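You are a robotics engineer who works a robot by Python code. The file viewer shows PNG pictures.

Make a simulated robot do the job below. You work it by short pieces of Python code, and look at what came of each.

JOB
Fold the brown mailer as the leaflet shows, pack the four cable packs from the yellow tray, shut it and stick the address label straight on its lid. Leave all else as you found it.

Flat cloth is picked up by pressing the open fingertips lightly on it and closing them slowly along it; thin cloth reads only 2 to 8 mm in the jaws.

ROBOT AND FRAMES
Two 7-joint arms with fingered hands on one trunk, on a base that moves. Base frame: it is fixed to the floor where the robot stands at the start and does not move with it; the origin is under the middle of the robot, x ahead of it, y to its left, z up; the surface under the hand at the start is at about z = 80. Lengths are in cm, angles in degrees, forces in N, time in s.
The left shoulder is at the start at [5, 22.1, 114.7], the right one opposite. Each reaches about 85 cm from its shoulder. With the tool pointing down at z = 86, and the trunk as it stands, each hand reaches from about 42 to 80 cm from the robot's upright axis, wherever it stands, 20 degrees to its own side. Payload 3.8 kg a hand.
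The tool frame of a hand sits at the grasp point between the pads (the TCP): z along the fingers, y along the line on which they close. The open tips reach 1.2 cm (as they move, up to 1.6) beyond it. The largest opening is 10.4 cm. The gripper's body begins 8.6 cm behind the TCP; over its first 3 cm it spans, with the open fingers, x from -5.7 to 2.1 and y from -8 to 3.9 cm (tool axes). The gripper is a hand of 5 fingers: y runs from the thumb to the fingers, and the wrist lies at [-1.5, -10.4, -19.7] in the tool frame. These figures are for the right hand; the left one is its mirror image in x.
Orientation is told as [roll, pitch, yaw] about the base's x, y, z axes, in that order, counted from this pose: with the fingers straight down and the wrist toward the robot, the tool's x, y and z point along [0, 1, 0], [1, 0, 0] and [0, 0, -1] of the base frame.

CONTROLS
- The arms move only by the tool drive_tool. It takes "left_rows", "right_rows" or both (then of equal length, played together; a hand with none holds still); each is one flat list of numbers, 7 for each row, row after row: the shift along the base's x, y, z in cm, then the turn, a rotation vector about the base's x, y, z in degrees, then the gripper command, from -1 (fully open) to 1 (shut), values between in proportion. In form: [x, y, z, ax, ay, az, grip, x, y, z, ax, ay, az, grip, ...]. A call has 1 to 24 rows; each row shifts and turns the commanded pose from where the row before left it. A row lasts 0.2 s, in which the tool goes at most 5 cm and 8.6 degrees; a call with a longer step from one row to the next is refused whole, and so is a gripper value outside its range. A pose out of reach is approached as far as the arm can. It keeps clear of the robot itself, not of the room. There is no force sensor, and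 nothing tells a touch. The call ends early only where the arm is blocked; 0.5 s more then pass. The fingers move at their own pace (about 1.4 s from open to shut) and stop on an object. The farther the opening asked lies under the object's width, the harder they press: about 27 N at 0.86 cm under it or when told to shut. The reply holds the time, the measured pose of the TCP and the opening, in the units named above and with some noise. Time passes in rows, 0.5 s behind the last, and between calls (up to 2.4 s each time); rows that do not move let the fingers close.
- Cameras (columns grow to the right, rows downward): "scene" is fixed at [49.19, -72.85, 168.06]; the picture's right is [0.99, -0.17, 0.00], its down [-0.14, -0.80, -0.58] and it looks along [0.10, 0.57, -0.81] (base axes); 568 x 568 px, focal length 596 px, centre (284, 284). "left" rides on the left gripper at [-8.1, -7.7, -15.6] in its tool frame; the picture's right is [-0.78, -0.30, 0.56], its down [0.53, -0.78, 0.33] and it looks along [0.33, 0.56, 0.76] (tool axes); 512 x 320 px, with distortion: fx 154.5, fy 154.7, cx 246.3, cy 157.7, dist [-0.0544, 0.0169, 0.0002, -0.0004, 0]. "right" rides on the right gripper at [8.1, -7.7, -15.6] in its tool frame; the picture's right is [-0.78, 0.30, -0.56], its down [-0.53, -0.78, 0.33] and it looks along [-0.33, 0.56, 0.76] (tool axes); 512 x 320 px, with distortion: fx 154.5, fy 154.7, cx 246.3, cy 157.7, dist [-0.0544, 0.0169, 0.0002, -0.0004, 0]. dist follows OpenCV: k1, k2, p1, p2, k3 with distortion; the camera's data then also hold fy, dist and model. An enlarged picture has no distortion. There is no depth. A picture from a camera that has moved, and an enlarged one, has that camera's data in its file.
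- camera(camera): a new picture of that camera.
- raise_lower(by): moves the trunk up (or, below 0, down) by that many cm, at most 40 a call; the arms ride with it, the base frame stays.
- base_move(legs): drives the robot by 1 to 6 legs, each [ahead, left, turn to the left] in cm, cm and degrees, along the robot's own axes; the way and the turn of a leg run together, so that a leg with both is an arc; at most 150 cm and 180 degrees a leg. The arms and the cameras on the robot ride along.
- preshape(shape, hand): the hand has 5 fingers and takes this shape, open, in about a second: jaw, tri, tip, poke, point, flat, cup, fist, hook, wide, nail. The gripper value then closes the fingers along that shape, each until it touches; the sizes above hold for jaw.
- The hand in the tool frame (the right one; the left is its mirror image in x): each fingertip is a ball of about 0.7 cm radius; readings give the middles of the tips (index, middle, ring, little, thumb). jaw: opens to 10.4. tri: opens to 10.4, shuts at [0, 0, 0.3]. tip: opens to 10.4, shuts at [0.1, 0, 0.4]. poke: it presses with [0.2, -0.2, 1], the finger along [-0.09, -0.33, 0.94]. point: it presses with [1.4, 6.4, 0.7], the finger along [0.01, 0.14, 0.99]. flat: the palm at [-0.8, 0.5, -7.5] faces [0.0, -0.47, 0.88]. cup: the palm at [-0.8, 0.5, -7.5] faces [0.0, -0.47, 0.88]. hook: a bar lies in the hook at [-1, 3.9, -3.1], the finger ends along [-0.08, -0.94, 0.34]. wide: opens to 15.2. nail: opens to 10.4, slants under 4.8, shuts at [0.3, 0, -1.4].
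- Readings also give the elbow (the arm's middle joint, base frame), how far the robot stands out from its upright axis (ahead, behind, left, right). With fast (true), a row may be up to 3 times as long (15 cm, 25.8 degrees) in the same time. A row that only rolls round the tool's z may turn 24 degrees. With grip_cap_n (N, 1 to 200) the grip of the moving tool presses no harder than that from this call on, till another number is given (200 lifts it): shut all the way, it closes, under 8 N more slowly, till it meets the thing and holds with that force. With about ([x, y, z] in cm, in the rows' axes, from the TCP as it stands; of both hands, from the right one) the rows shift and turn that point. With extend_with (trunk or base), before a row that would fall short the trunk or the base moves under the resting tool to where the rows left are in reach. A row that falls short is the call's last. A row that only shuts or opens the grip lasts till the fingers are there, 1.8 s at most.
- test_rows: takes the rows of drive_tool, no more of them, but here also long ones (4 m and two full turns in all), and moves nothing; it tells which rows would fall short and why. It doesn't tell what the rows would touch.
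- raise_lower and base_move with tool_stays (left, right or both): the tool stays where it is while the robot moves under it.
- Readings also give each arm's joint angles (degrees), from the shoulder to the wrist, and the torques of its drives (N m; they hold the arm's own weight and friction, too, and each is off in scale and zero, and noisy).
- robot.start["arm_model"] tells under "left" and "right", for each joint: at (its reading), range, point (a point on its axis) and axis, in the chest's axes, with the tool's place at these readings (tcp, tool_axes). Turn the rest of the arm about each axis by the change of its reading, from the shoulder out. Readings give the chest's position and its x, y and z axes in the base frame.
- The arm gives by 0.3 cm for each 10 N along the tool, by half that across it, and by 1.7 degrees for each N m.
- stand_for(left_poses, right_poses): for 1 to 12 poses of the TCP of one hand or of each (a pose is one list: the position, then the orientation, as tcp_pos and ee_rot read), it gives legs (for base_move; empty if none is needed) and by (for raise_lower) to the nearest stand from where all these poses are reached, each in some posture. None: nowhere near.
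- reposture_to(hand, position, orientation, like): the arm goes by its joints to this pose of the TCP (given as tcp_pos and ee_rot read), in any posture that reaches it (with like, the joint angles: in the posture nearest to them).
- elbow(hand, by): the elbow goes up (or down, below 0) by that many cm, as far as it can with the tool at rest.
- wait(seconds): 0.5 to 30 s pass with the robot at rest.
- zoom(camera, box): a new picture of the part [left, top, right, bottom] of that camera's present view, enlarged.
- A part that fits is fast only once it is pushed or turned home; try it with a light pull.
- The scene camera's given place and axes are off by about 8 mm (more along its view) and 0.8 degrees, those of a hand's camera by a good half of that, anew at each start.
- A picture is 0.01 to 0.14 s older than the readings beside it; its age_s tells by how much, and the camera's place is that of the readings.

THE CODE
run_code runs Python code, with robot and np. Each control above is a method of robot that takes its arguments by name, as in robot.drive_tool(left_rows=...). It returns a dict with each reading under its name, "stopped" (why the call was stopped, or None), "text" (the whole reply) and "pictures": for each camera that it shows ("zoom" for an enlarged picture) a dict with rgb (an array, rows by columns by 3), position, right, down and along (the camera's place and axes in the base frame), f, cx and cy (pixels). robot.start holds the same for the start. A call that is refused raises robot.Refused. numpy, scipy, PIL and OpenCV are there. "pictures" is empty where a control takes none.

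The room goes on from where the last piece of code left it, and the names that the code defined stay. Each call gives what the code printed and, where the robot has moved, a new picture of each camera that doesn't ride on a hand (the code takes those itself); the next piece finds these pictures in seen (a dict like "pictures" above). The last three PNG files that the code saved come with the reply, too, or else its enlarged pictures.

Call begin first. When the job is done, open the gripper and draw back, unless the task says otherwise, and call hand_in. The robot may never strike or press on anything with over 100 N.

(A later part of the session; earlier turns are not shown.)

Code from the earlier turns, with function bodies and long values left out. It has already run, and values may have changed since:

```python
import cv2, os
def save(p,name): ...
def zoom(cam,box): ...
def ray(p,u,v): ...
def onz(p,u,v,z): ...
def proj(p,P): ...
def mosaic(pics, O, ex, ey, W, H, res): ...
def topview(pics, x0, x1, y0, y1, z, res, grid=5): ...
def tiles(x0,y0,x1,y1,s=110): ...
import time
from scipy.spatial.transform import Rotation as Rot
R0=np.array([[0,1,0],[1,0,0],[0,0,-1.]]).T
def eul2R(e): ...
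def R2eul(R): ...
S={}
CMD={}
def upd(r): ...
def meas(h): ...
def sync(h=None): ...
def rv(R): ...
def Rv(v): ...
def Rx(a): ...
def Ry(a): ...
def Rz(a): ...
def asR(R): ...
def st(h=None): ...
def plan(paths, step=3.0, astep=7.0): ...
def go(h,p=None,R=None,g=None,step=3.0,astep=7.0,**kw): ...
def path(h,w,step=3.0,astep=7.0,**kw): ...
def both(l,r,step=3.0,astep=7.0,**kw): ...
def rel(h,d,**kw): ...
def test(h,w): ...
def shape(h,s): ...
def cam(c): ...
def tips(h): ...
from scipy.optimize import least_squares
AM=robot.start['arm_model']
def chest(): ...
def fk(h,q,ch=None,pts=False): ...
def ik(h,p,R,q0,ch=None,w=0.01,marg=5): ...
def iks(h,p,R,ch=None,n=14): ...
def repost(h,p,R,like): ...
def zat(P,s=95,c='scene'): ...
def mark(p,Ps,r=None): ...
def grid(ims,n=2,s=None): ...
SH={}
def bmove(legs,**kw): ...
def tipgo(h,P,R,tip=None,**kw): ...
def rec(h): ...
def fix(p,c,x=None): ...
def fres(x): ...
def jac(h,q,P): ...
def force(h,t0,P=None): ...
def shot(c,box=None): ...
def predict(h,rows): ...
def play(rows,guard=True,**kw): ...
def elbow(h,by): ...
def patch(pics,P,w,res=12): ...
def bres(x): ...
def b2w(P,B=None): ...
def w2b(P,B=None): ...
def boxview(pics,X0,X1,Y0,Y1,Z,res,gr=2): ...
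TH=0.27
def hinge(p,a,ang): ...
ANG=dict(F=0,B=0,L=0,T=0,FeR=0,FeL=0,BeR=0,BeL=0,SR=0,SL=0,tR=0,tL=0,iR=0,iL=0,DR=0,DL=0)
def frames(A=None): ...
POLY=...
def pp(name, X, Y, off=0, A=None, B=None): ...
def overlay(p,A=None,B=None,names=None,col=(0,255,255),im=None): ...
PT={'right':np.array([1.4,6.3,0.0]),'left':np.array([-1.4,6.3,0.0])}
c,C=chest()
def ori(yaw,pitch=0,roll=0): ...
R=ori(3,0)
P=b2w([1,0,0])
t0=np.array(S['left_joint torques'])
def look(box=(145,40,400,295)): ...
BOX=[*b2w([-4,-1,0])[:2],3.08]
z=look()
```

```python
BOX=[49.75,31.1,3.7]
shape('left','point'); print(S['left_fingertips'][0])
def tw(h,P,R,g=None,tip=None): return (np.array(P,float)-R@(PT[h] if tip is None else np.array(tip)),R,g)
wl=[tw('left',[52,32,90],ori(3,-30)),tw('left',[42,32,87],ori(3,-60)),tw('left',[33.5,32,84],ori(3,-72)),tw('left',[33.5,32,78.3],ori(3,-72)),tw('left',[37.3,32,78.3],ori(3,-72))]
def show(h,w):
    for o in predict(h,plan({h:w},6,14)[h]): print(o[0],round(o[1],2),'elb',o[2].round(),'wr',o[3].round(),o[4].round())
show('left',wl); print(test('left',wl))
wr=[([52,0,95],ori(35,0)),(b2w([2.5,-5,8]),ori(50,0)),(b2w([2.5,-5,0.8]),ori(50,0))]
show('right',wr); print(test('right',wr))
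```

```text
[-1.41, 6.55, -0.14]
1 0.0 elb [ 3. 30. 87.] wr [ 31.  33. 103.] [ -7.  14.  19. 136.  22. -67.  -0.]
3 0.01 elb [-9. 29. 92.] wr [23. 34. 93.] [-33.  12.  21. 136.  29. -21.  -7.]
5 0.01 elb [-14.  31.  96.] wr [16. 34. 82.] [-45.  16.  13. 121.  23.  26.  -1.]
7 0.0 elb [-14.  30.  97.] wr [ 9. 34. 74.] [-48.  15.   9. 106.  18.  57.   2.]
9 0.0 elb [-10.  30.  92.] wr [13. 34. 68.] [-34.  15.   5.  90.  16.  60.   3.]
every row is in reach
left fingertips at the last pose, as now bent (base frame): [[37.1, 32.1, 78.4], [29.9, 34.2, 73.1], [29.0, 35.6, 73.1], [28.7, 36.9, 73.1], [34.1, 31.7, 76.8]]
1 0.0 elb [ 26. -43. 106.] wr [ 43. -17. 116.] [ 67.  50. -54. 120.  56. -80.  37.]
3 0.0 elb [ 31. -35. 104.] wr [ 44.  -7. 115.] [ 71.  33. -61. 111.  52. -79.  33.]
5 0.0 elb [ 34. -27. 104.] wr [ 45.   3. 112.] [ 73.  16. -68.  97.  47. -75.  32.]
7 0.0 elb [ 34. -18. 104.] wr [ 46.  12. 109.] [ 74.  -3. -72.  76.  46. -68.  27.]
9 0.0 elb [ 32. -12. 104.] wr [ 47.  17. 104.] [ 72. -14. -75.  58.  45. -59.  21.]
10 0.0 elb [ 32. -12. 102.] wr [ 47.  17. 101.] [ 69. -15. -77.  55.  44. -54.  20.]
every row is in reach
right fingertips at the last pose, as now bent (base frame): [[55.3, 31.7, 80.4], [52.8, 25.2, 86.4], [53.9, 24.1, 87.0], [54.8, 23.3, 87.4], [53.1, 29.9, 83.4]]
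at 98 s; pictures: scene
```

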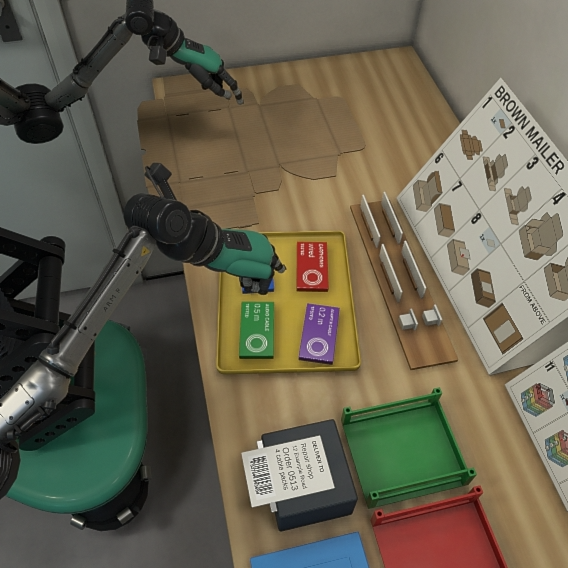

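```python
path('left',wl[:4]); st('left'); print(S['stands out'],tips('left')[0])
shape('right','jaw'); go('right',g=-0.2)
path('right',wr[:2]); go('right',b2w([2.5,-5,2.2]),step=1); t0r=np.array(S['right_joint torques'])
go('right',b2w([2.5,-5,0.85]),step=0.3); st('right'); print(w2b(tips('right')).round(2),force('right',t0r,meas('right')[0]).round(1))
z=look((100,40,355,295)); save(mark(z,tips('left')[0]),'a.png'); save(overlay(shot('right')),'b.png')
```

```text
left p [31.14 33.38 72.26] e [ -0.1 -72.    2.9] err [-0.34  0.08 -0.05] [-0.  -0.  -0.2] gap 9.59 point q [-40, 18, 3, 91, 20, 65, 1] elb [-12.0, 31.0, 94.0]
[56.7, 33.9, 39.2, 55.5] [33.17870768 32.09137389 78.10713723]
right p [52.61 26.32 81.35] e [ 0.  -0.3 50. ] err [0.04 0.05 0.5 ] [ 0.2 -0.2 -0. ] gap 6.19 jaw q [78, -14, -88, 54, 55, -49, 25] elb [33.0, -12.0, 105.0]
[[ 4.69 -1.77  0.9 ]
 [ 5.98 -3.02  0.99]
 [ 7.3  -4.09  1.4 ]
 [ 8.37 -4.89  2.52]
 [-0.07 -7.88  1.  ]] [ 3.2  0.4 10. ]
at 112 s; pictures: scene, a.png, b.png
```

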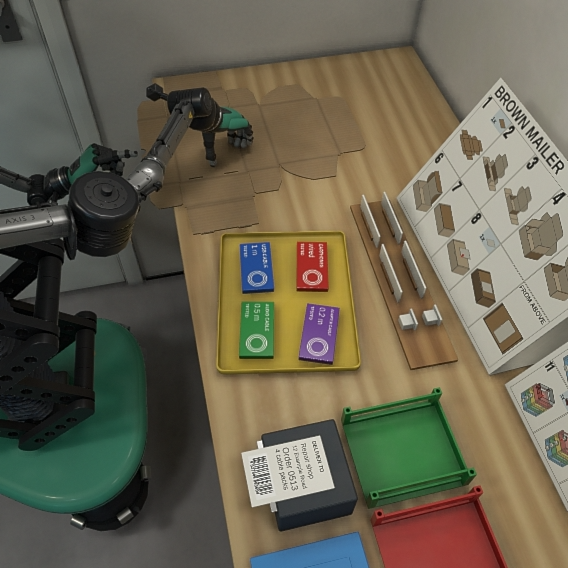

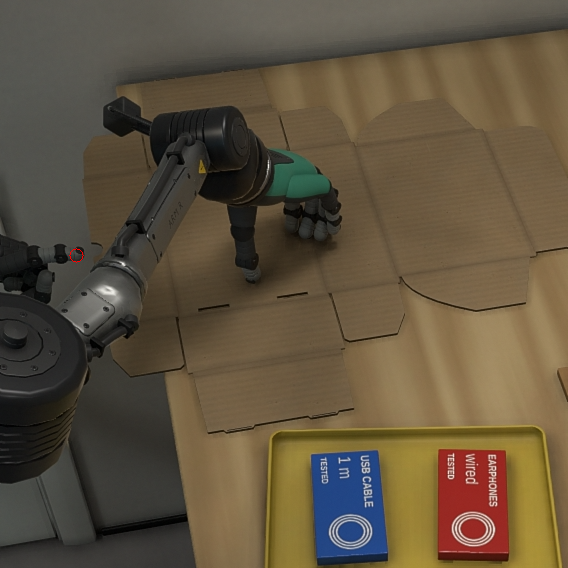

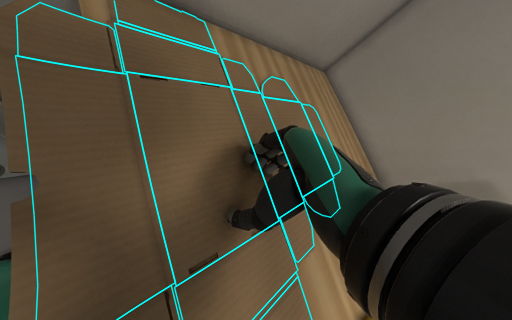

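```python
z=look((120,70,290,240)); save(grid([z,overlay(z)]),'a.png')
p=shot('right'); save(cv2.resize(overlay(p),None,fx=2,fy=2),'b.png'); print(p['position'],p['age_s'])
save(overlay(shot('left')),'c.png')
```

```text
[41.18007598 25.49947635 97.30270721] 0.034
at 112 s; pictures: a.png, b.png, c.png
```

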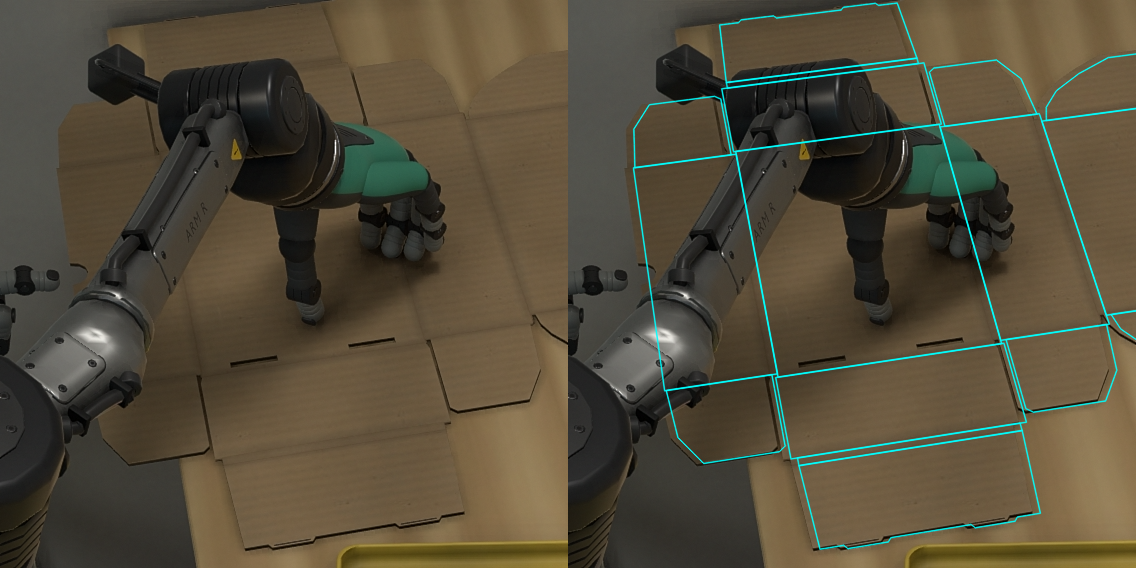

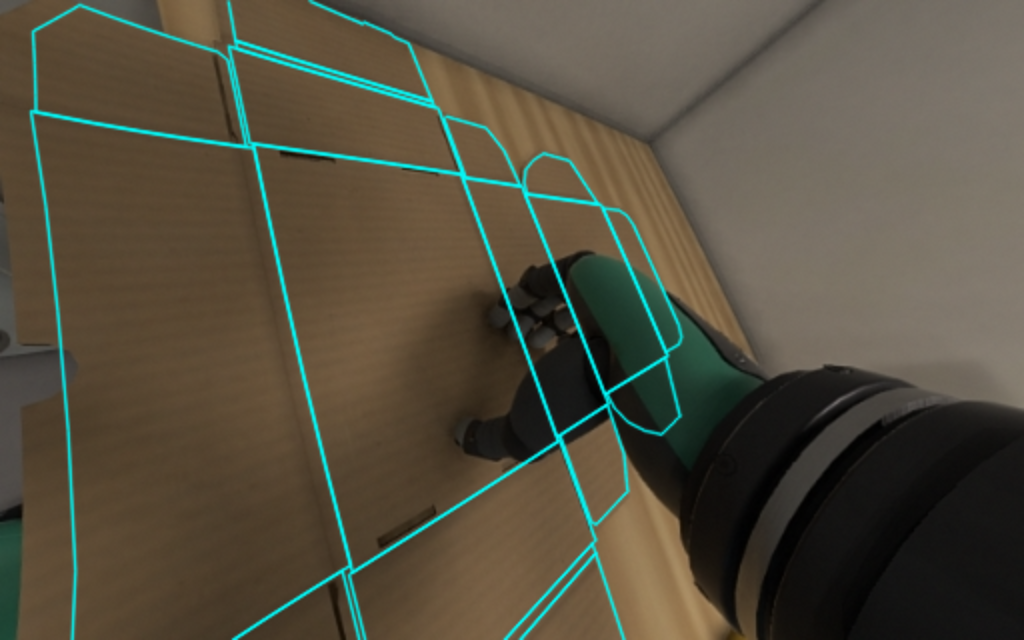

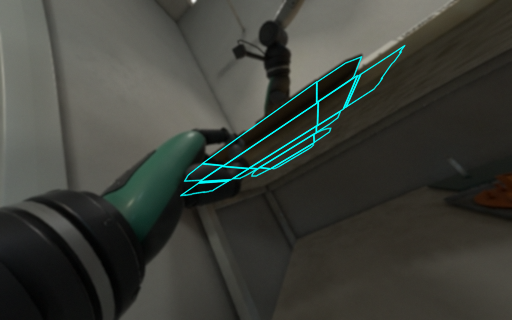

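```python
BOX=[49.4,31.1,3.7]
def fw(th,pitch,r=5.2,Y=3,off=-0.85): return tw('left',pp('F',-7.15-r,Y,off,{'F':th}),ori(3,pitch))
path('left',[tw('left',b2w([-16,3,-1.8]),ori(3,-72)),tw('left',b2w([-12.3,3,-1.8]),ori(3,-72))],step=1.5)
path('left',[fw(t,-72) for t in (0,8,16,24,32,40)],step=1.0); st('left'); print(S['left_fingertips'][0])
z1=look((100,50,290,240))
path('left',[fw(t,-72+(t-40)*0.45) for t in (48,56,64,72,80,90)],step=1.0); st('left'); print(S['left_fingertips'][0])
z2=look((100,50,290,240)); save(grid([overlay(z1,{'F':40}),overlay(z2,{'F':90})]),'a.png')
```

```text
left p [35.22 34.87 76.67] e [ -0.1 -71.7   2.8] err [-0.31  0.23 -0.16] [-0.   0.3 -0.3] gap 9.59 point q [-40, 20, 7, 100, 22, 55, 1] elb [-11.0, 32.0, 95.0]
[-1.14, 5.68, 0.2]
left p [36.9  34.94 80.45] e [  0.3 -49.5   2.8] err [-0.16  0.18 -0.09] [0.2 0.  0. ] gap 0.0 point q [-52, 20, 18, 126, 30, 16, -3] elb [-15.0, 33.0, 99.0]
[-1.53, 6.99, -0.3]
at 118 s; pictures: scene, a.png
```

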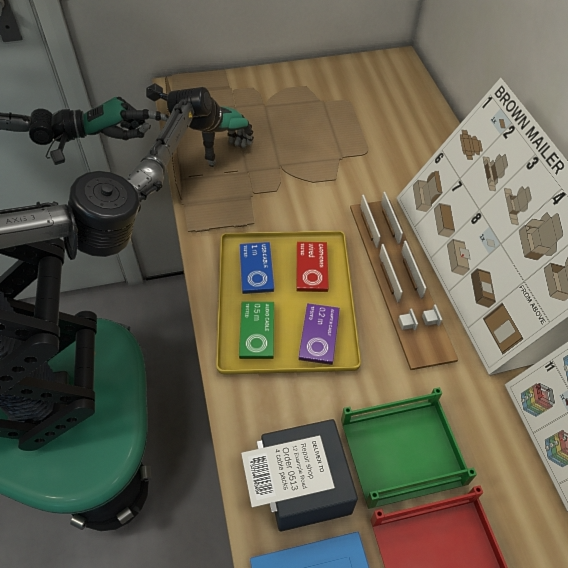

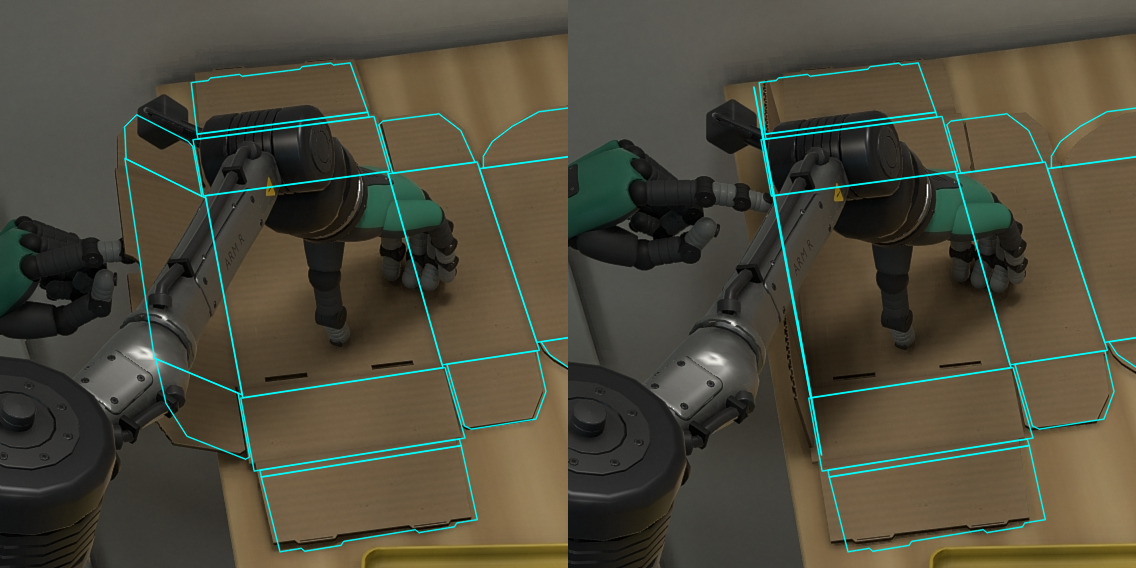

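```python
def fit(obs,free=(),pose=True,A=None,apply=True):
    # obs: (pic,name,X,Y,u,v)
    A0=dict(ANG,**(A or {}))
    def un(x):
        B=list(x[:3]) if pose else BOX; a=dict(A0); a.update({k:x[3+i] for i,k in enumerate(free)}); return B,a
    x0=np.array(list(BOX)+[A0[k] for k in free],float)
    def f(x):
        B,a=un(x); r=[]
        for p,n,X,Y,u,v in obs:
            P=pp(n,X,Y,0.1,a,B); r+=list((proj(p,P)-[u,v])/p['f']*((P-p['position'])@p['along']))
        return np.r_[r,(x-x0)*1e-3]
    s=least_squares(f,x0); B,a=un(s.x)
    print('fit',np.round(B,2),{k:round(a[k],1) for k in free},'res',s.fun[:2*len(obs)].round(2))
    if apply:
        BOX[:]=[float(b) for b in B]; ANG.update({k:float(a[k]) for k in free})
fit([(z2,'base',-3.8,-10.64,286,377),(z2,'base',3.8,-10.64,392,365),(z2,'iR',-6.6,-26,261,542),(z2,'iR',6.6,-26,462,518),(z2,'iL',6.6,26,378,60)])
go('right',CMD['right'][0]+[0,0,-0.2],step=0.3)
path('left',[fw(t,-49+(t-90)*0.5,Y=-1.8,r=5.5) for t in (90,100,110,120)],step=0.8); st('left'); print(S['left_fingertips'][0])
z1=look((100,50,290,240)); p1=shot('right')
path('left',[fw(t,-45,Y=-1.8,r=5.5) for t in (100,80,60,50)],step=1.0)
z2=look((100,50,290,240)); p2=shot('right'); save(grid([overlay(z1,{'F':120}),overlay(z2,{'F':90})]),'a.png')
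save(grid([overlay(p1,{'F':120}),overlay(p2,{'F':90})]),'b.png')
```

```text
fit [50.01 31.57 -0.06] {} res [ 0.02 -0.07  0.08  0.    0.03  0.04 -0.08  0.14 -0.04 -0.14]
left p [39.19 31.1  81.94] e [  0.  -34.5   2.7] err [-0.4   0.2   0.14] [ 0.  -0.5 -0.3] gap 0.0 point q [-42, 9, 18, 139, 27, -20, -8] elb [-13.0, 28.0, 94.0]
[-1.56, 6.4, -0.14]
at 123 s; pictures: scene, a.png, b.png
```

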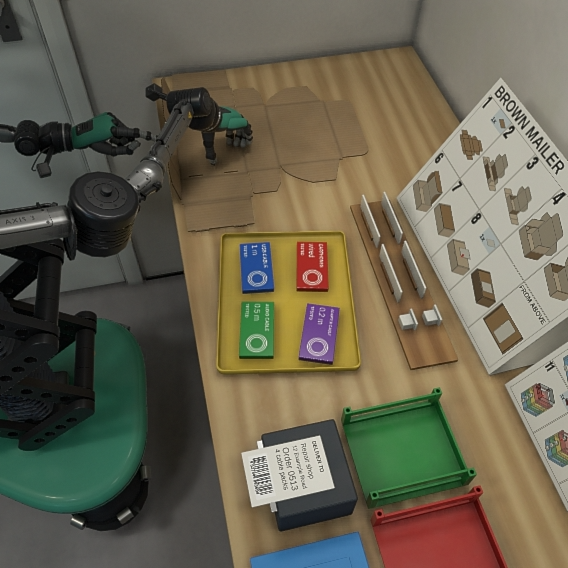

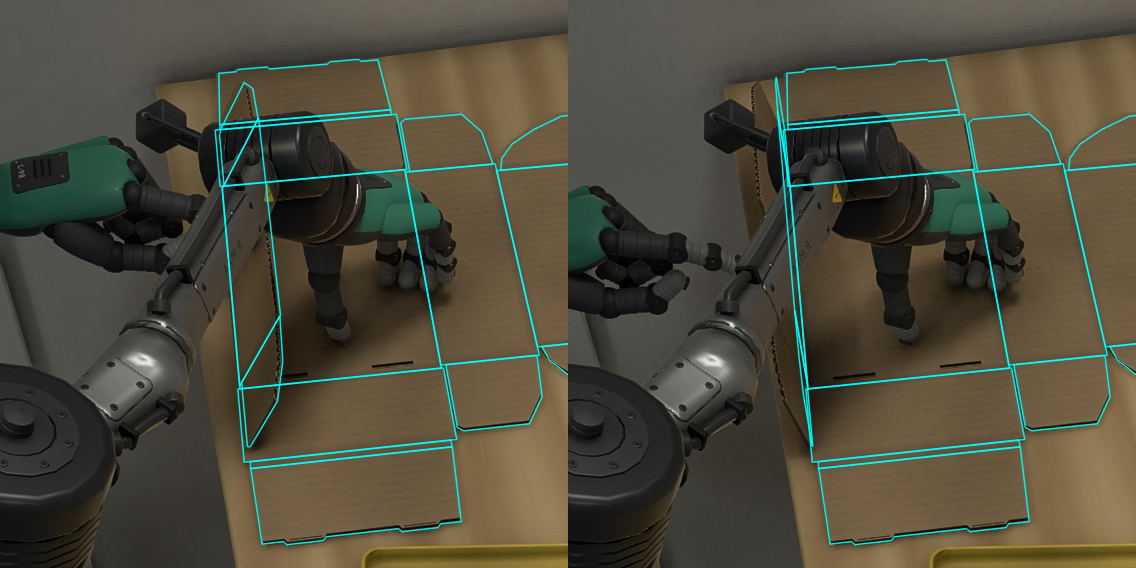

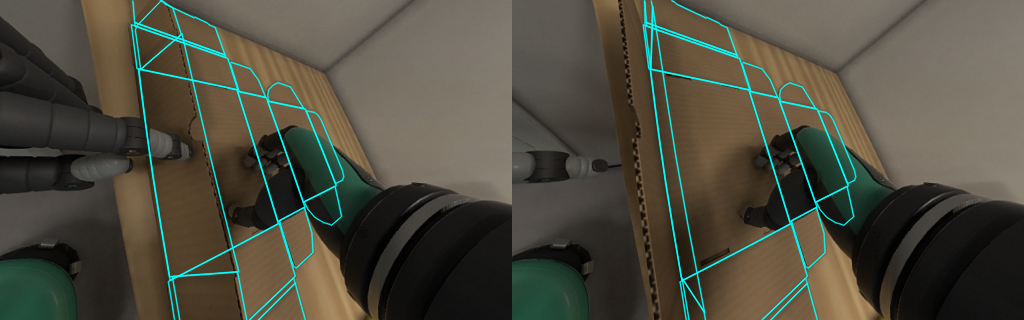

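```python
rel('right',[0,0,2],step=1); go('right',b2w([4.2,-4.5,2.5])); go('right',b2w([4.2,-4.5,0.8]),step=0.4)
path('left',[fw(t,-45+max(t-90,0)*0.22,Y=-1.8,r=5.5) for t in (70,90,100,110,120,130,139)],step=0.8); st('left'); print(S['left_fingertips'][0])
z1=look((100,50,290,240)); p1=shot('right')
path('left',[fw(t,-45,Y=-1.8,r=5.5) for t in (120,100,80,60)],step=1.0)
upd(robot.wait(seconds=2))
z2=look((100,50,290,240)); p2=shot('right'); save(grid([overlay(z1,{'F':138}),overlay(z2,{'F':90})]),'a.png')
save(grid([overlay(p1,{'F':138}),overlay(p2,{'F':90})]),'b.png')
```

```text
left p [40.92 31.07 80.93] e [ -0.3 -34.6   3.2] err [-0.26  0.17  0.09] [-0.2 -0.4  0. ] gap 0.0 point q [-37, 8, 17, 136, 26, -22, -8] elb [-11.0, 27.0, 93.0]
[-1.42, 6.28, 0.0]
at 133 s; pictures: scene, a.png, b.png
```

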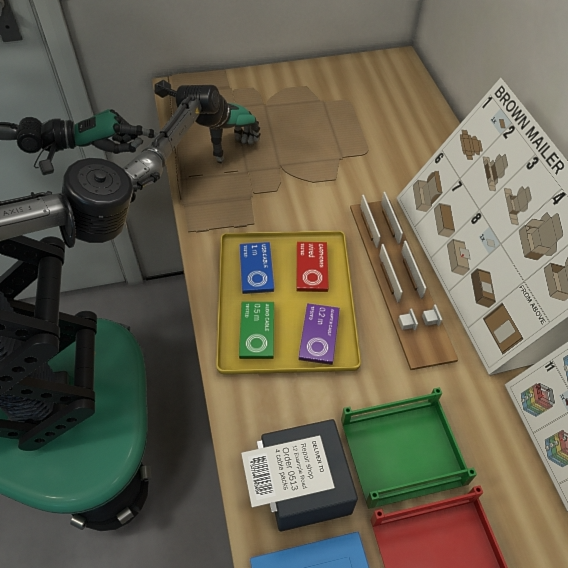

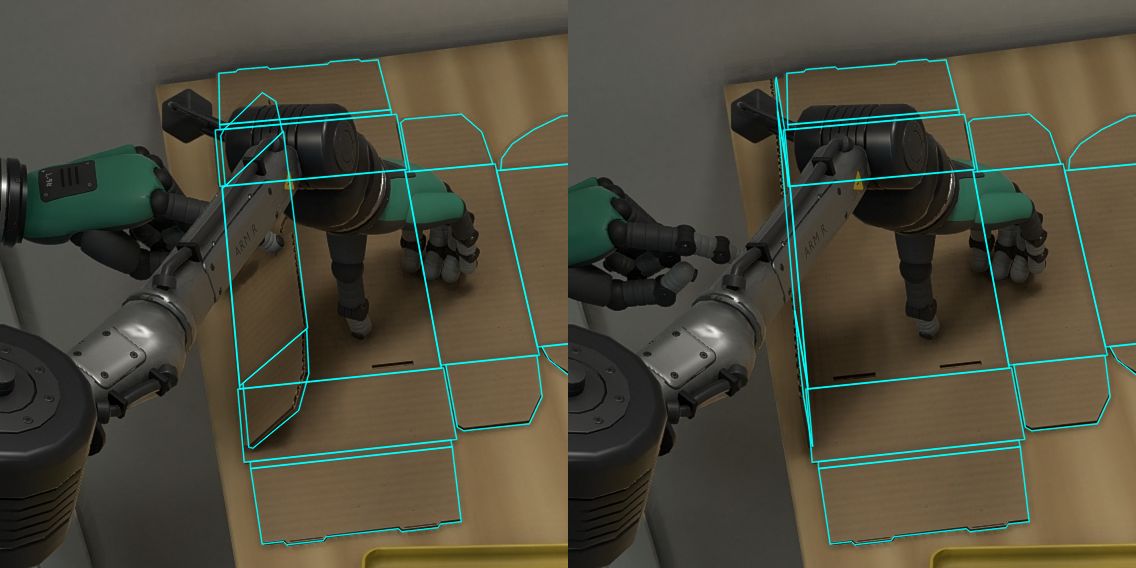

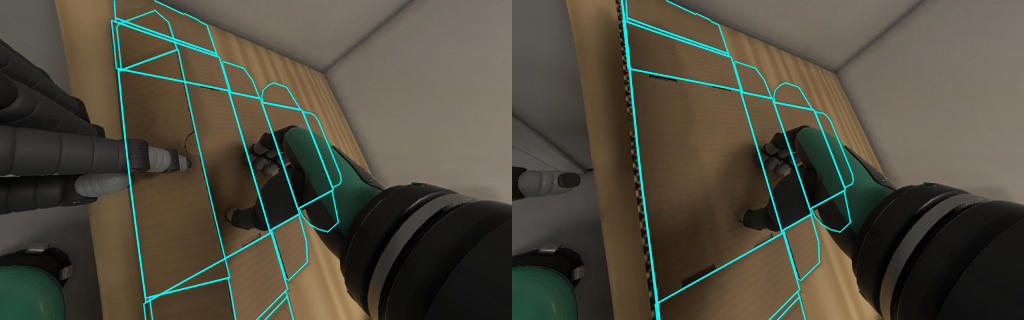

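```python
ANG['F']=87
SHP={'point':[[1.42,6.4,-0.05],[-1.02,-0.8,-5.16],[-2.5,-1.03,-5.68],[-3.69,-1.1,-6.0],[1.87,3.43,-2.73]],'poke':SH['poke'],'flat':SH['flat'],'hook':SH['hook'],'nail':SH['nail']}
JO=np.array([[0.6,5.9,0.3],[-1.1,5.9,0.4],[-2.8,6,0],[-4.3,5.7,-1.9],[0,-6,0.2]]);JS=np.array([[0.6,0.7,0.4],[-1.1,0.7,0.4],[-2.7,0.8,0],[-4.2,1,-1.2],[0,-0.8,0.3]])
def jawtips(gap): return JS+(JO-JS)*gap/10.4
MCP=np.array([[1.3,2.7,-8.3],[-0.8,3.0,-8.3],[-2.8,2.8,-8.5],[-4.7,2.3,-8.8]]); LEN=np.array([[4.6,2.7,2.0],[4.9,2.9,2.0],[4.6,2.7,2.0],[3.8,2.2,1.9]])
def fchain(m,t,L,k=0.75,sg=1):
    d=t-m; D=np.linalg.norm(d); bs=np.radians(np.linspace(0,115,116))
    E=L[0]+L[1]*np.exp(1j*bs)+L[2]*np.exp(1j*bs*(1+k)); i=np.argmin(abs(abs(E)-D)); b=bs[i]
    e1=d/D; e2=np.cross([1,0,0],e1)*sg; e2/=np.linalg.norm(e2)
    c=np.cumsum([0,L[0],L[1]*np.exp(1j*b),L[2]*np.exp(1j*b*(1+k))])/E[i]*D
    return [m+e1*z.real+e2*z.imag for z in c]
def handmodel(T):
    T=np.array(T,float); sp=[]
    def cap(a,b,r0,r1,tag):
        a=np.array(a,float);b=np.array(b,float); n=max(2,int(np.linalg.norm(b-a)/min(r0,r1))+1)
        for s in np.linspace(0,1,n): sp.append([*(a+(b-a)*s),r0+(r1-r0)*s,tag])
    for i in range(4):
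        c=fchain(MCP[i],T[i],LEN[i]); cap(c[0],c[1],1.05,1.0,i+.2); cap(c[1],c[2],0.95,0.85,i+.1); cap(c[2],c[3],0.8,0.7,i)
        cap(MCP[i],[MCP[i][0]*0.65-0.5,-4.5,-12],1.25,2.2,5)
    c=fchain(np.array([0.6,-3.2,-9.3]),T[4],[4.3,3.9,2.4],1.0,-1); cap(c[0],c[1],1.7,1.3,4.2); cap(c[1],c[2],1.1,1.0,4.1); cap(c[2],c[3],0.85,0.72,4)
    cap([-1.5,-6.3,-14.2],[-1.5,-8,-16.5],4.0,4.2,6); cap([-1.5,-10.4,-19.7],[-1.5,-10.5,-19.8],5.2,5.2,6)
    cap([8.5,-8.3,-16.5],[8.55,-8.3,-16.5],2.2,2.2,7); cap([8.5,-9,-17.5],[2,-9,-18],1.0,1.0,7)
    return np.array(sp)
def curtips(h):
    T=np.array(S[h+'_fingertips'],float)
    if h=='left': T[:,0]*=-1
    return T
def spheres(h,p,R,HM):
    Q=HM[:,:3].copy()
    if h=='left': Q[:,0]*=-1
    return Q@R.T+p
def drawhand(pic,h,im=None,pose=None,T=None):
    im=pic['rgb'].copy() if im is None else im; HM=handmodel(curtips(h) if T is None else T); p,R=pose or meas(h)
    for P,r in zip(spheres(h,p,R,HM),HM[:,3]):
        u,v=proj(pic,P); cv2.circle(im,(int(u),int(v)),int(r*pic['f']/((P-pic['position'])@pic['along'])),(255,80,80),1)
    return im
z=look((60,50,280,270)); im=drawhand(z,'left',drawhand(z,'right')); save(cv2.resize(im,None,fx=1.6,fy=1.6,interpolation=cv2.INTER_CUBIC),'a.png')
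```

```text
at 133 s; pictures: a.png
```

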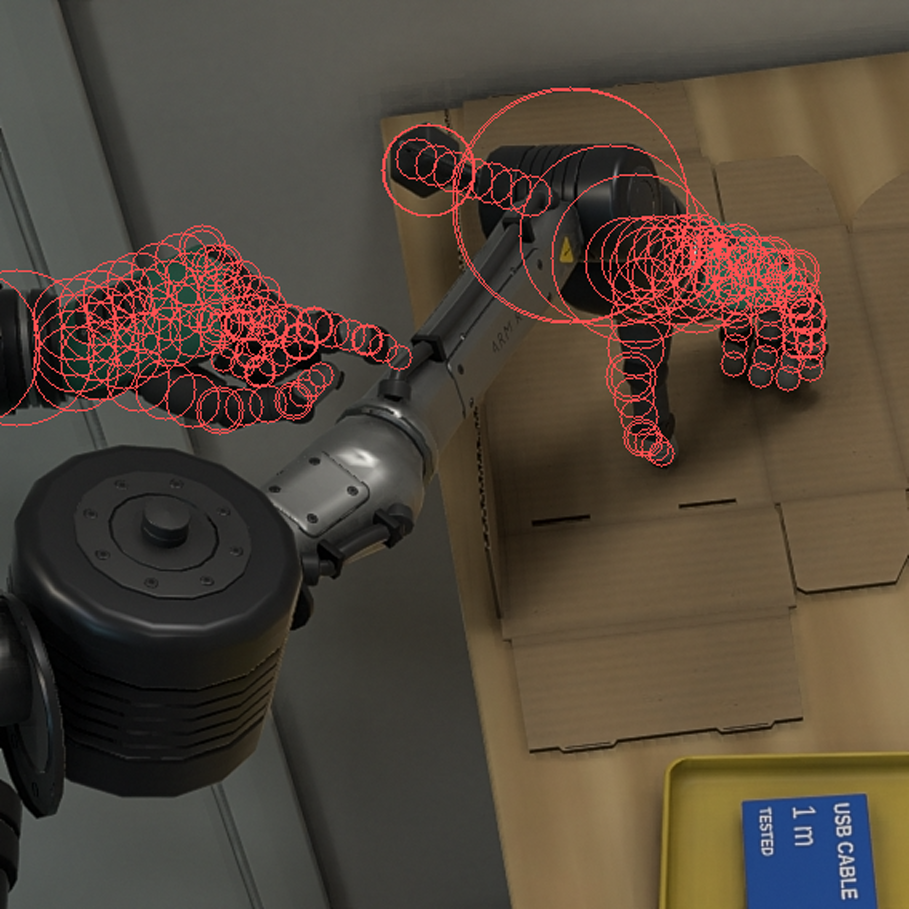

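```python
def Rv(v):
    v=np.radians(np.asarray(v,float)); t=np.sqrt(v@v)
    if t<1e-12: return np.eye(3)
    x,y,z=v/t; K=np.array([[0,-z,y],[z,0,-x],[-y,x,0]]); return np.eye(3)+np.sin(t)*K+(1-np.cos(t))*K@K
def pdist(poly,Q):
    a=np.array(poly,float); b=np.roll(a,-1,0); e=b-a; w=Q[:,None,:2]-a[None]
    t=np.clip((w*e).sum(2)/(e*e).sum(1),0,1); d=np.linalg.norm(w-t[...,None]*e,axis=2).min(1)
    cr=e[:,0]*w[...,1]-e[:,1]*w[...,0]; ins=(cr>=-1e-6).all(1)|(cr<=1e-6).all(1)
    return np.hypot(np.where(ins,0,d),Q[:,2]-TH/2)-TH/2
CP={k:cv2.convexHull(np.array(v,np.float32))[:,0].astype(float) for k,v in POLY.items()}
def bdist(P,c,yaw,hs):
    q=np.abs((P-np.array(c))@Rz(yaw))-np.array(hs); return np.linalg.norm(np.maximum(q,0),axis=1)+np.minimum(q.max(1),0)
ENV={'table':([73.5,-32,77],3,[33,91,3]),'tray':([60,-12.7,80],-7,[12.3,14.8,2.2]),'rack':([81.5,-11.5,80],2,[5,19.5,6]),'leaf':([97,-12,80],5.5,[9,21,8]),'leaf2':([102,-12,90],5.5,[8,21,16]),'wall':([40,67.5,100],3,[200,10,200]),'back':([117,0,100],3,[10,200,200]),'disp':([55,-47,80],3,[6.5,6.5,6])}
def dists(P,r,T,B):
    Q=w2b(P,B); out={}
    for n,poly in CP.items():
        M=T[n]; out[n]=pdist(poly,(Q-M[:3,3])@M[:3,:3])-r
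    for n,e in ENV.items(): out[n]=bdist(P,*e)-r
    return out
def clear(h,p,R,HM,A=None,B=None,ign=(0,),n=4,elb=None):
    m=~np.isin(HM[:,4],ign); P=spheres(h,p,R,HM)[m]; D=dists(P,HM[m,3],frames(A),B)
    o=sorted([(round(float(d.min()),1),k,float(HM[m,4][d.argmin()])) for k,d in D.items()]); return o[:n]
def solve(h,P,tip,HM,q0,A=None,B=None,ign=(0,),mg=1.0,Rp=None,wR=0.0,wq=0.004,ch=None,skip=(),other=None,nfev=40,ax=None):
    T=frames(A); m=~np.isin(HM[:,4],ign); H=HM[m]; rg=np.array(AM[h]['range']); q0=np.array(q0,float); tip=np.array(tip,float).copy()
    if h=='left': tip[0]*=-1
    mgs=np.where(H[:,4]>=5,mg+0.7,np.where(H[:,4]%1>0.15,mg,mg*0.6)); mgs=np.r_[mgs,[2.]*6]; rad=np.r_[H[:,3],[4.5]*5,7]
    c,C=ch if ch is not None else chest()
    def f(q):
        p,R,J=fk(h,q,ch,True); Sp=np.vstack([spheres(h,p,R,H),np.linspace(J[5],J[3],7)[1:]]); D=dists(Sp,rad,T,B)
        r=[np.sqrt((np.maximum(mgs-d,0)**2).sum()) for k,d in D.items() if k not in skip]
        if other is not None:
            d=(np.linalg.norm(Sp[:,None]-other[None,:,:3],axis=2)-other[None,:,3]).min(1)-rad; r.append(np.sqrt((np.maximum(2-d,0)**2).sum()))
        e=C.T@(J[3]-c); lim=np.maximum(0,14-np.minimum(q-rg[:,0],rg[:,1]-q))*0.06
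        ex=[max(0,J[3][1]-41)*0.3 if h=='left' else 0, max(0,24-np.hypot(max(e[0],0),e[1]))*0.3, max(0,30-q[3])*0.05]
        rr=rv(R@Rp.T)*wR if Rp is not None else []
        aa=[] if ax is None else (R@np.array(ax[0])-np.array(ax[1]))*ax[2]
        return np.r_[(p+R@tip-P)*4,r,lim,ex,(q-q0)*wq,rr,aa]
    s=least_squares(f,np.clip(q0,rg[:,0]+3,rg[:,1]-3),bounds=(rg[:,0]+2,rg[:,1]-2),max_nfev=nfev,x_scale=10,diff_step=None)
    p,R,J=fk(h,s.x,ch,True)
    return dict(q=s.x,p=np.array(P)-R@tip,R=R,cost=s.cost,elb=J[3],err=np.linalg.norm(p+R@tip-P),cl=clear(h,np.array(P)-R@tip,R,HM,A,B,ign,3))
def ypr(R): return Rot.from_matrix(R@R0.T).as_euler('ZYX',degrees=True)
def ps(o): print('c%.2f e%.2f'%(o['cost'],o['err']),'ypr',ypr(o['R']).round().astype(int).tolist(),'q',o['q'].round().astype(int).tolist(),'elb',o['elb'].round().astype(int).tolist(),o['cl'])
HMP=handmodel(SHP['point']); TP=np.array(SHP['point'][0]); HMF=handmodel(SHP['flat']); HMK=handmodel(SHP['poke']); TK=np.array(SHP['poke'][0])
t=time.time(); qr=np.array(S['right_joint angles'])
Bx=[46,31,0]
for th in (35,50,65,90,120,140):
    A={'B':th}; P=pp('B',13.2,-9.3,-0.85,A,Bx); os_=[]
    for R in (ori(90,-10),ori(110,-20,-40),ori(110,-20,40)):
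        q,e=ik('right',P-R@TP,R,qr); os_.append(solve('right',P,TP,HMP,q,A,Bx,mg=0.6,wq=0.002))
    print(th); [ps(o) for o in sorted(os_,key=lambda o:o['cost'])[:2]]
print(time.time()-t)
```

```text
35
c0.04 e0.01 ypr [110, 5, -36] q [108, -5, -133, 61, -15, 18, 74] elb [36, -17, 118] [(0.1, 'B', 0.1), (0.4, 'BeR', 4.1), (0.5, 'L', 0.1)]
c4.95 e0.40 ypr [61, -16, 38] q [67, -11, -41, 19, 98, -66, -54] elb [32, -14, 102] [(-0.9, 'DR', 0.1), (-0.7, 'L', 0.1), (-0.6, 'BeR', 4.1)]
50
c1.69 e0.06 ypr [48, -5, 62] q [63, -8, -48, 25, 111, -67, -30] elb [32, -16, 100] [(-0.5, 'BeR', 4.0), (0.1, 'DR', 0.2), (0.3, 'B', 0.1)]
c1.70 e0.06 ypr [49, -4, 62] q [62, -10, -35, 23, 98, -70, -30] elb [31, -15, 100] [(-0.5, 'BeR', 4.0), (0.1, 'DR', 0.2), (0.3, 'B', 0.1)]
65
c0.90 e0.08 ypr [56, 1, 55] q [70, -10, -50, 22, 103, -73, -26] elb [33, -15, 103] [(-0.2, 'BeR', 1.1), (-0.2, 'DR', 4.0), (0.6, 'B', 0.1)]
c2.22 e0.05 ypr [109, -33, -43] q [84, 12, -114, 64, 42, 28, 4] elb [35, -25, 106] [(-0.8, 'BeR', 4.0), (-0.5, 'B', 0.1), (-0.2, 'L', 0.1)]
90
c0.00 e0.00 ypr [91, -18, 13] q [71, -9, -52, 30, 97, -73, -69] elb [33, -15, 104] [(0.4, 'BeR', 4.1), (0.4, 'DR', 0.1), (0.4, 'L', 0.1)]
c0.02 e0.01 ypr [60, 3, 56] q [71, -6, -62, 30, 113, -74, -22] elb [33, -16, 103] [(0.2, 'DR', 4.0), (0.3, 'BeR', 4.1), (1.3, 'B', 0.1)]
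120
c0.00 e0.00 ypr [90, -10, 0] q [69, 9, -69, 71, 87, -57, -43] elb [33, -24, 101] [(0.7, 'DR', 4.0), (0.8, 'BeR', 4.1), (0.9, 'L', 0.1)]
c0.00 e0.00 ypr [96, -22, 15] q [69, -9, -52, 30, 101, -76, -74] elb [33, -15, 103] [(1.0, 'BeR', 4.1), (1.3, 'B', 0.1), (1.3, 'DR', 0.1)]
140
c0.00 e0.00 ypr [90, -10, 0] q [68, 11, -71, 75, 86, -54, -40] elb [33, -25, 101] [(1.1, 'BeR', 4.1), (1.4, 'B', 0.1), (1.4, 'DR', 0.1)]
c0.00 e0.00 ypr [111, -14, -40] q [97, 16, -119, 89, 39, 4, 6] elb [36, -28, 113] [(0.4, 'BeR', 4.1), (0.4, 'DR', 0.1), (0.4, 'L', 0.1)]
17.432982206344604
at 133 s; pictures: none, as the robot has not moved
```

```python
_frames=frames
def frames(A=None):
    T=_frames(A)
    if A and 'tilt' in A:
        H=hinge(*A['tilt']); T={k:H@v for k,v in T.items()}
    return T
def upA(th): return {'B':th,'tilt':([7.15,0,TH/2],[0,1,0],th)}
Bx=[44,31,1]
HMJ=handmodel(jawtips(3.0)); qr=np.array(S['right_joint angles'])
for th in (60,75):
  for R in (ori(70,0),ori(90,0,-20)):
    P=b2w([11,-4,1.35],Bx); q,e=ik('right',P,R,qr)
    o=solve('right',P,[0,0,0],HMJ,q,upA(th),Bx,ign=(0,1,2,4),mg=0.8,Rp=R,wR=0.02); ps(o)
for R in (ori(80,0,0),ori(90,0,0),ori(90,0,15),ori(90,0,-15)):
    P=b2w([11,-4,1.35],Bx); print(ypr(R).round(),clear('right',P,R,HMJ,upA(70),Bx,(0,1,2,4)),ik('right',P,R,qr))
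```

```text
c0.50 e0.06 ypr [55, -4, 20] q [79, -20, -90, 27, 108, -41, -18] elb [32, -9, 106] [(0.4, 'L', 3.0), (0.7, 'table', 3.0), (1.0, 'B', 1.1)]
c0.89 e0.07 ypr [60, -6, 17] q [79, -20, -88, 27, 107, -41, -24] elb [32, -9, 106] [(0.7, 'L', 3.0), (1.0, 'table', 3.0), (1.1, 'B', 4.1)]
c5.95 e0.45 ypr [49, -7, 36] q [80, -21, -105, 18, 151, -41, -33] elb [32, -9, 106] [(-0.7, 'L', 3.0), (-0.4, 'table', 3.0), (0.1, 'FeR', 7.0)]
c39.44 e0.17 ypr [59, 0, -8] q [80, -21, -90, 41, 62, -46, 8] elb [32, -9, 107] [(-3.7, 'F', 6.0), (-2.1, 'FeR', 6.0), (0.1, 'base', 6.0)]
[80.  0.  0.] [(-1.5, 'F', 6.0), (-1.5, 'FeR', 6.0), (1.2, 'B', 1.1), (1.5, 'table', 1.1)] (array([ 79.96325428, -18.        , -87.6097877 ,  36.98667379,
        91.71245739, -44.4524831 , -32.25881414]), np.float64(1.6067464122037993))
[90.  0.  0.] [(-0.4, 'F', 6.0), (-0.3, 'FeR', 6.0), (1.2, 'B', 1.1), (1.5, 'table', 1.1)] (array([ 80.25566549, -18.        , -87.5660208 ,  35.20536032,
        99.3768522 , -46.68823658, -46.66078914]), np.float64(2.4071338620379685))
[90.  0. 15.] [(0.6, 'L', 3.0), (0.9, 'B', 1.1), (0.9, 'table', 3.0), (1.3, 'FeR', 7.0)] (array([ 80.38806068, -18.        , -87.48187371,  30.35362409,
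       111.63914009, -51.31182259, -48.65444409]), np.float64(4.6430897570721426))
[ 90.   0. -15.] [(-3.4, 'F', 6.0), (-3.1, 'FeR', 6.0), (1.3, 'B', 0.1), (1.5, 'table', 0.1)] (array([ 78.38030323, -18.        , -86.18831783,  41.01694669,
        80.28641553, -43.11856439, -40.00214599]), np.float64(0.37533382755670386))
at 133 s; pictures: none, as the robot has not moved
```

```python
def chat(x,y,hd,dz=0):
    c,C=chest(); bx,by,bh=S['robot x, y, heading']; D=Rz(hd-bh)
    return D@(c-[bx,by,0])+[x,y,dz],D@C
ql=np.array(S['left_joint angles'])
for stn in [(3,3,20),(3,5,30)]:
    ch=chat(*stn); print(stn)
    for th in (60,70):
        R=ori(90,0,8); P=b2w([11,-4,1.35],Bx); q,e=ik('right',P,R,qr,ch)
        ps(solve('right',P,[0,0,0],HMJ,q,upA(th),Bx,ign=(0,1,2,4),mg=0.8,Rp=R,wR=0.02,ch=ch))
    for th,pt in ((0,-72),(35,-65),(70,-50)):
        R=ori(10,pt); P=pp('base',-5.8,0,-0.85,upA(th),Bx); q,e=ik('left',P-R@PT['left'],R,ql,ch)
        ps(solve('left',P,TP,HMP,q,upA(th),Bx,mg=0.6,Rp=R,wR=0.02,ch=ch))
```

```text
(3, 3, 20)
c0.01 e0.00 ypr [87, 6, 4] q [74, 12, -72, 62, 80, -61, -23] elb [42, -10, 104] [(0.7, 'B', 1.1), (1.0, 'table', 1.1), (1.2, 'L', 2.1)]
c0.00 e0.00 ypr [90, 0, 8] q [71, 13, -68, 59, 86, -61, -33] elb [41, -11, 103] [(1.0, 'B', 1.1), (1.2, 'L', 3.0), (1.3, 'table', 1.1)]
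c0.14 e0.03 ypr [33, -90, -26] q [-5, 9, -15, 65, 7, 77, 0] elb [-5, 28, 86] [(0.1, 'table', 0.1), (0.2, 'F', 0.1), (0.2, 'base', 0.1)]
c0.00 e0.00 ypr [10, -65, 0] q [-29, 14, -10, 116, 16, 26, -11] elb [-16, 26, 90] [(0.4, 'F', 0.1), (0.4, 'base', 0.1), (2.7, 'table', 4.1)]
c0.00 e0.00 ypr [10, -52, 0] q [-23, 4, -7, 130, 15, -10, -15] elb [-12, 23, 88] [(1.0, 'F', 0.1), (1.0, 'base', 0.1), (7.2, 'table', 4.2)]
(3, 5, 30)
c0.01 e0.00 ypr [87, 6, 4] q [71, 34, -72, 80, 80, -59, -15] elb [46, -12, 104] [(0.7, 'B', 1.1), (1.0, 'table', 1.1), (1.2, 'L', 2.1)]
c0.00 e0.00 ypr [90, 0, 8] q [68, 35, -69, 78, 88, -57, -25] elb [45, -13, 103] [(1.0, 'B', 1.1), (1.2, 'L', 3.0), (1.3, 'table', 1.1)]
c0.14 e0.03 ypr [22, -89, -14] q [1, 6, -23, 60, 3, 75, 1] elb [-5, 28, 86] [(0.1, 'table', 0.1), (0.2, 'F', 0.1), (0.2, 'base', 0.1)]
c0.00 e0.00 ypr [10, -65, 0] q [-21, 14, -20, 112, 13, 22, -11] elb [-17, 26, 88] [(0.4, 'F', 0.1), (0.4, 'base', 0.1), (2.7, 'table', 4.1)]
c0.00 e0.00 ypr [8, -50, 0] q [-14, 5, -18, 126, 11, -16, -13] elb [-12, 24, 87] [(1.0, 'F', 0.1), (1.0, 'base', 0.1), (7.6, 'table', 4.2)]
at 133 s; pictures: none, as the robot has not moved
```

```python
rel('right',[0,0,5],step=2)
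path('left',[tw('left',[34,30,86],ori(10,-60))]); st('left')
bmove([[1,3,20]],tool_stays='both'); st()
```

```text
left p [30.43 30.83 80.49] e [  0.4 -59.6   9.3] err [-0.22 -0.   -0.05] [ 0.1  0.4 -0.4] gap 0.0 point q [-59, 8, 9, 125, 23, 38, -9] elb [-18.0, 27.0, 100.0]
base [2.62, 2.96, 20.3] out [64.4, 36.0, 35.6, 36.8]
left p [30.36 30.97 80.38] e [ -0.1 -59.8  10.4] err [-0.29  0.14 -0.16] [-0.1  0.2  0.3] gap 0.0 point q [-43, 15, -7, 124, 16, 26, -11] elb [-21.0, 26.0, 95.0]
right p [54.36 27.35 85.76] e [-0.3  0.2 50.5] err [ 0.15  0.28 -0.04] [-0.3 -0.1  0.5] gap 6.15 jaw q [82, 22, -85, 87, 52, -59, 42] elb [43.0, -14.0, 107.0]
at 139 s; pictures: scene
```

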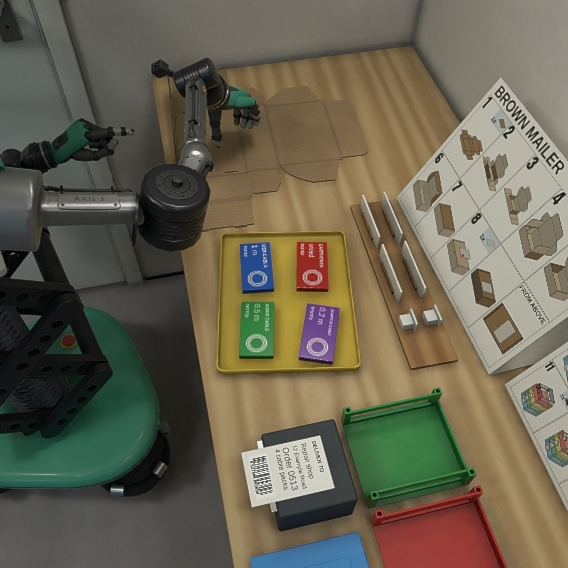

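```python
path('left',[tw('left',[32.5,31,83],ori(10,-72)),tw('left',[32.5,31.3,78],ori(10,-78))],step=2); st('left')
R=ori(88,2,6)
go('right',b2w([11,-4,4]),R,g=0.42); st('right')
z=look((100,50,355,305)); save(overlay(z),'a.png')
print(w2b(tips('right')).round(2))
```

```text
left p [30.62 32.84 71.7 ] e [ -0.8 -77.6  10.9] err [-0.35  0.39 -0.14] [-0.2  0.4  0.1] gap 0.0 point q [-23, 15, -14, 84, 12, 64, -4] elb [-14.0, 28.0, 89.0]
right p [61.17 27.65 83.86] e [ 6.   2.1 88.4] err [ 0.16  0.09 -0.14] [-0.1  0.   0.4] gap 3.17 jaw q [81, 4, -72, 34, 95, -63, -45] elb [41.0, -5.0, 107.0]
[[10.58 -1.72  3.49]
 [12.24 -1.78  3.32]
 [14.1  -1.72  3.5 ]
 [15.54 -1.47  4.51]
 [11.   -6.22  3.58]]
at 143 s; pictures: scene, a.png
```

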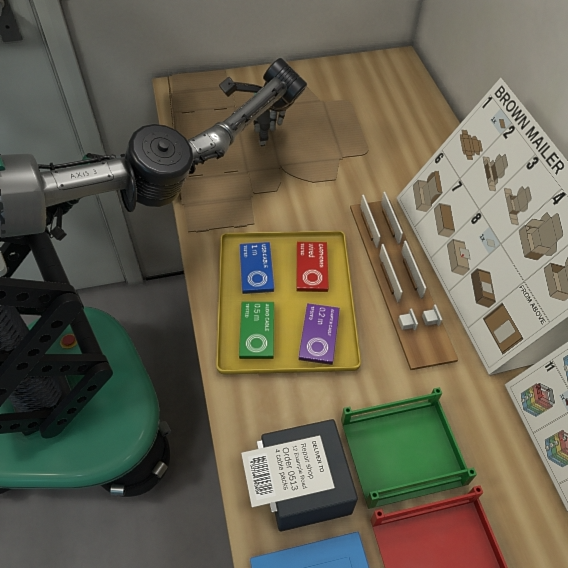

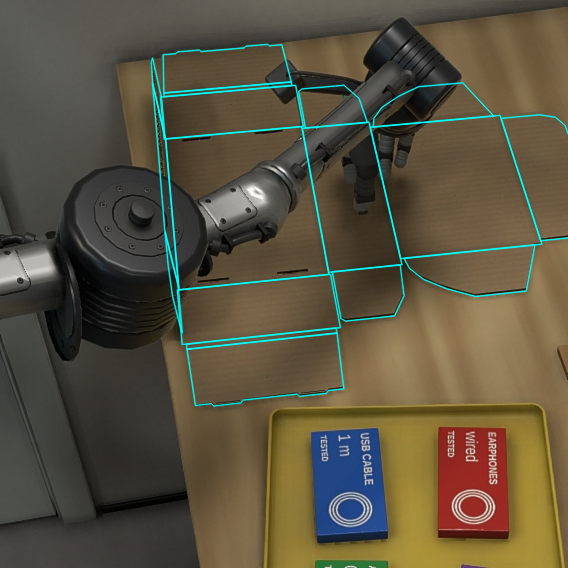

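```python
go('right',b2w([10.2,-4,2.0]),step=1); t0r=np.array(S['right_joint torques'])
go('right',b2w([10.2,-4,0.7]),step=0.3); st('right'); print(w2b(tips('right')).round(2),force('right',t0r,meas('right')[0]).round(1))
rel('right',[-6.4,-0.8,0],step=0.5); st('right')
BOX[0]-=6.3; BOX[1]-=0.8
print(w2b(tips('right')).round(2))
z=look((100,50,355,305)); save(overlay(z),'a.png')
```

```text
right p [60.28 27.97 81.48] e [ 5.4  1.  88.5] err [0.07 0.41 0.78] [ 1.  -0.6  0.5] gap 3.03 jaw q [78, 4, -72, 36, 94, -60, -46] elb [41.0, -5.0, 106.0]
[[ 9.62 -1.49  1.08]
 [11.48 -1.66  1.12]
 [13.21 -1.39  1.2 ]
 [14.64 -1.16  2.22]
 [10.12 -5.89  1.16]] [ 0.4  2.1 14.4]
right p [54.39 27.07 81.61] e [ 4.9  0.8 88.1] err [0.58 0.31 0.91] [ 1.2 -1.1  0.1] gap 3.14 jaw q [76, 17, -77, 66, 88, -55, -26] elb [42.0, -12.0, 104.0]
[[10.11 -1.43  1.28]
 [11.81 -1.4   1.09]
 [13.63 -1.51  1.36]
 [15.06 -1.29  2.4 ]
 [10.52 -5.99  1.28]]
at 149 s; pictures: scene, a.png
```

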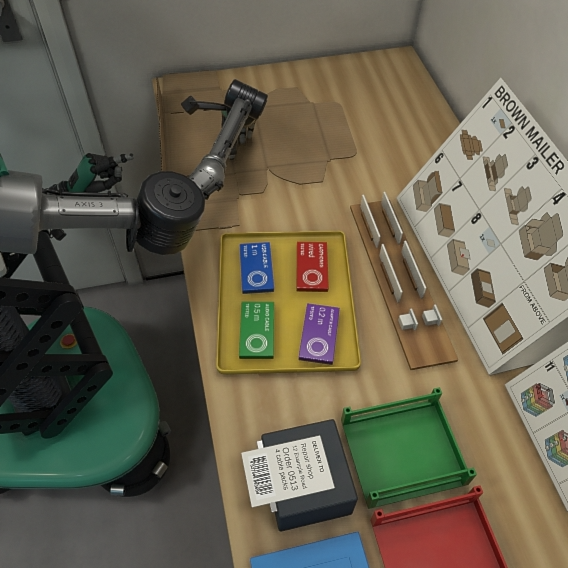

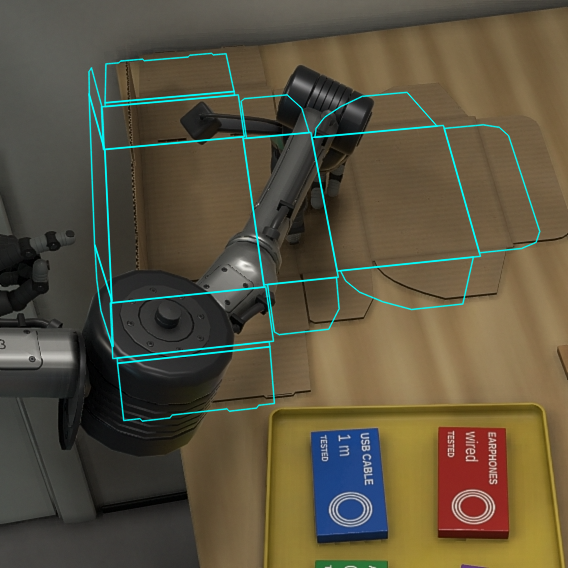

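```python
fit([(z,'iR',6.6,-26,311,391),(z,'DR',25.4,-16.3,497,292),(z,'iL',6.6,26,263,46),(z,'BeR',12.5,-17.7,364,317)])
z=look((130,55,290,215)); save(grid([z,overlay(z)]),'a.png'); save(grid([shot('left'),overlay(shot('right'))]),'b.png')
```

```text
fit [47.5  31.81 -0.93] {} res [-0.03 -0.08  0.07  0.19 -0.09 -0.18  0.05  0.04]
at 149 s; pictures: a.png, b.png
```

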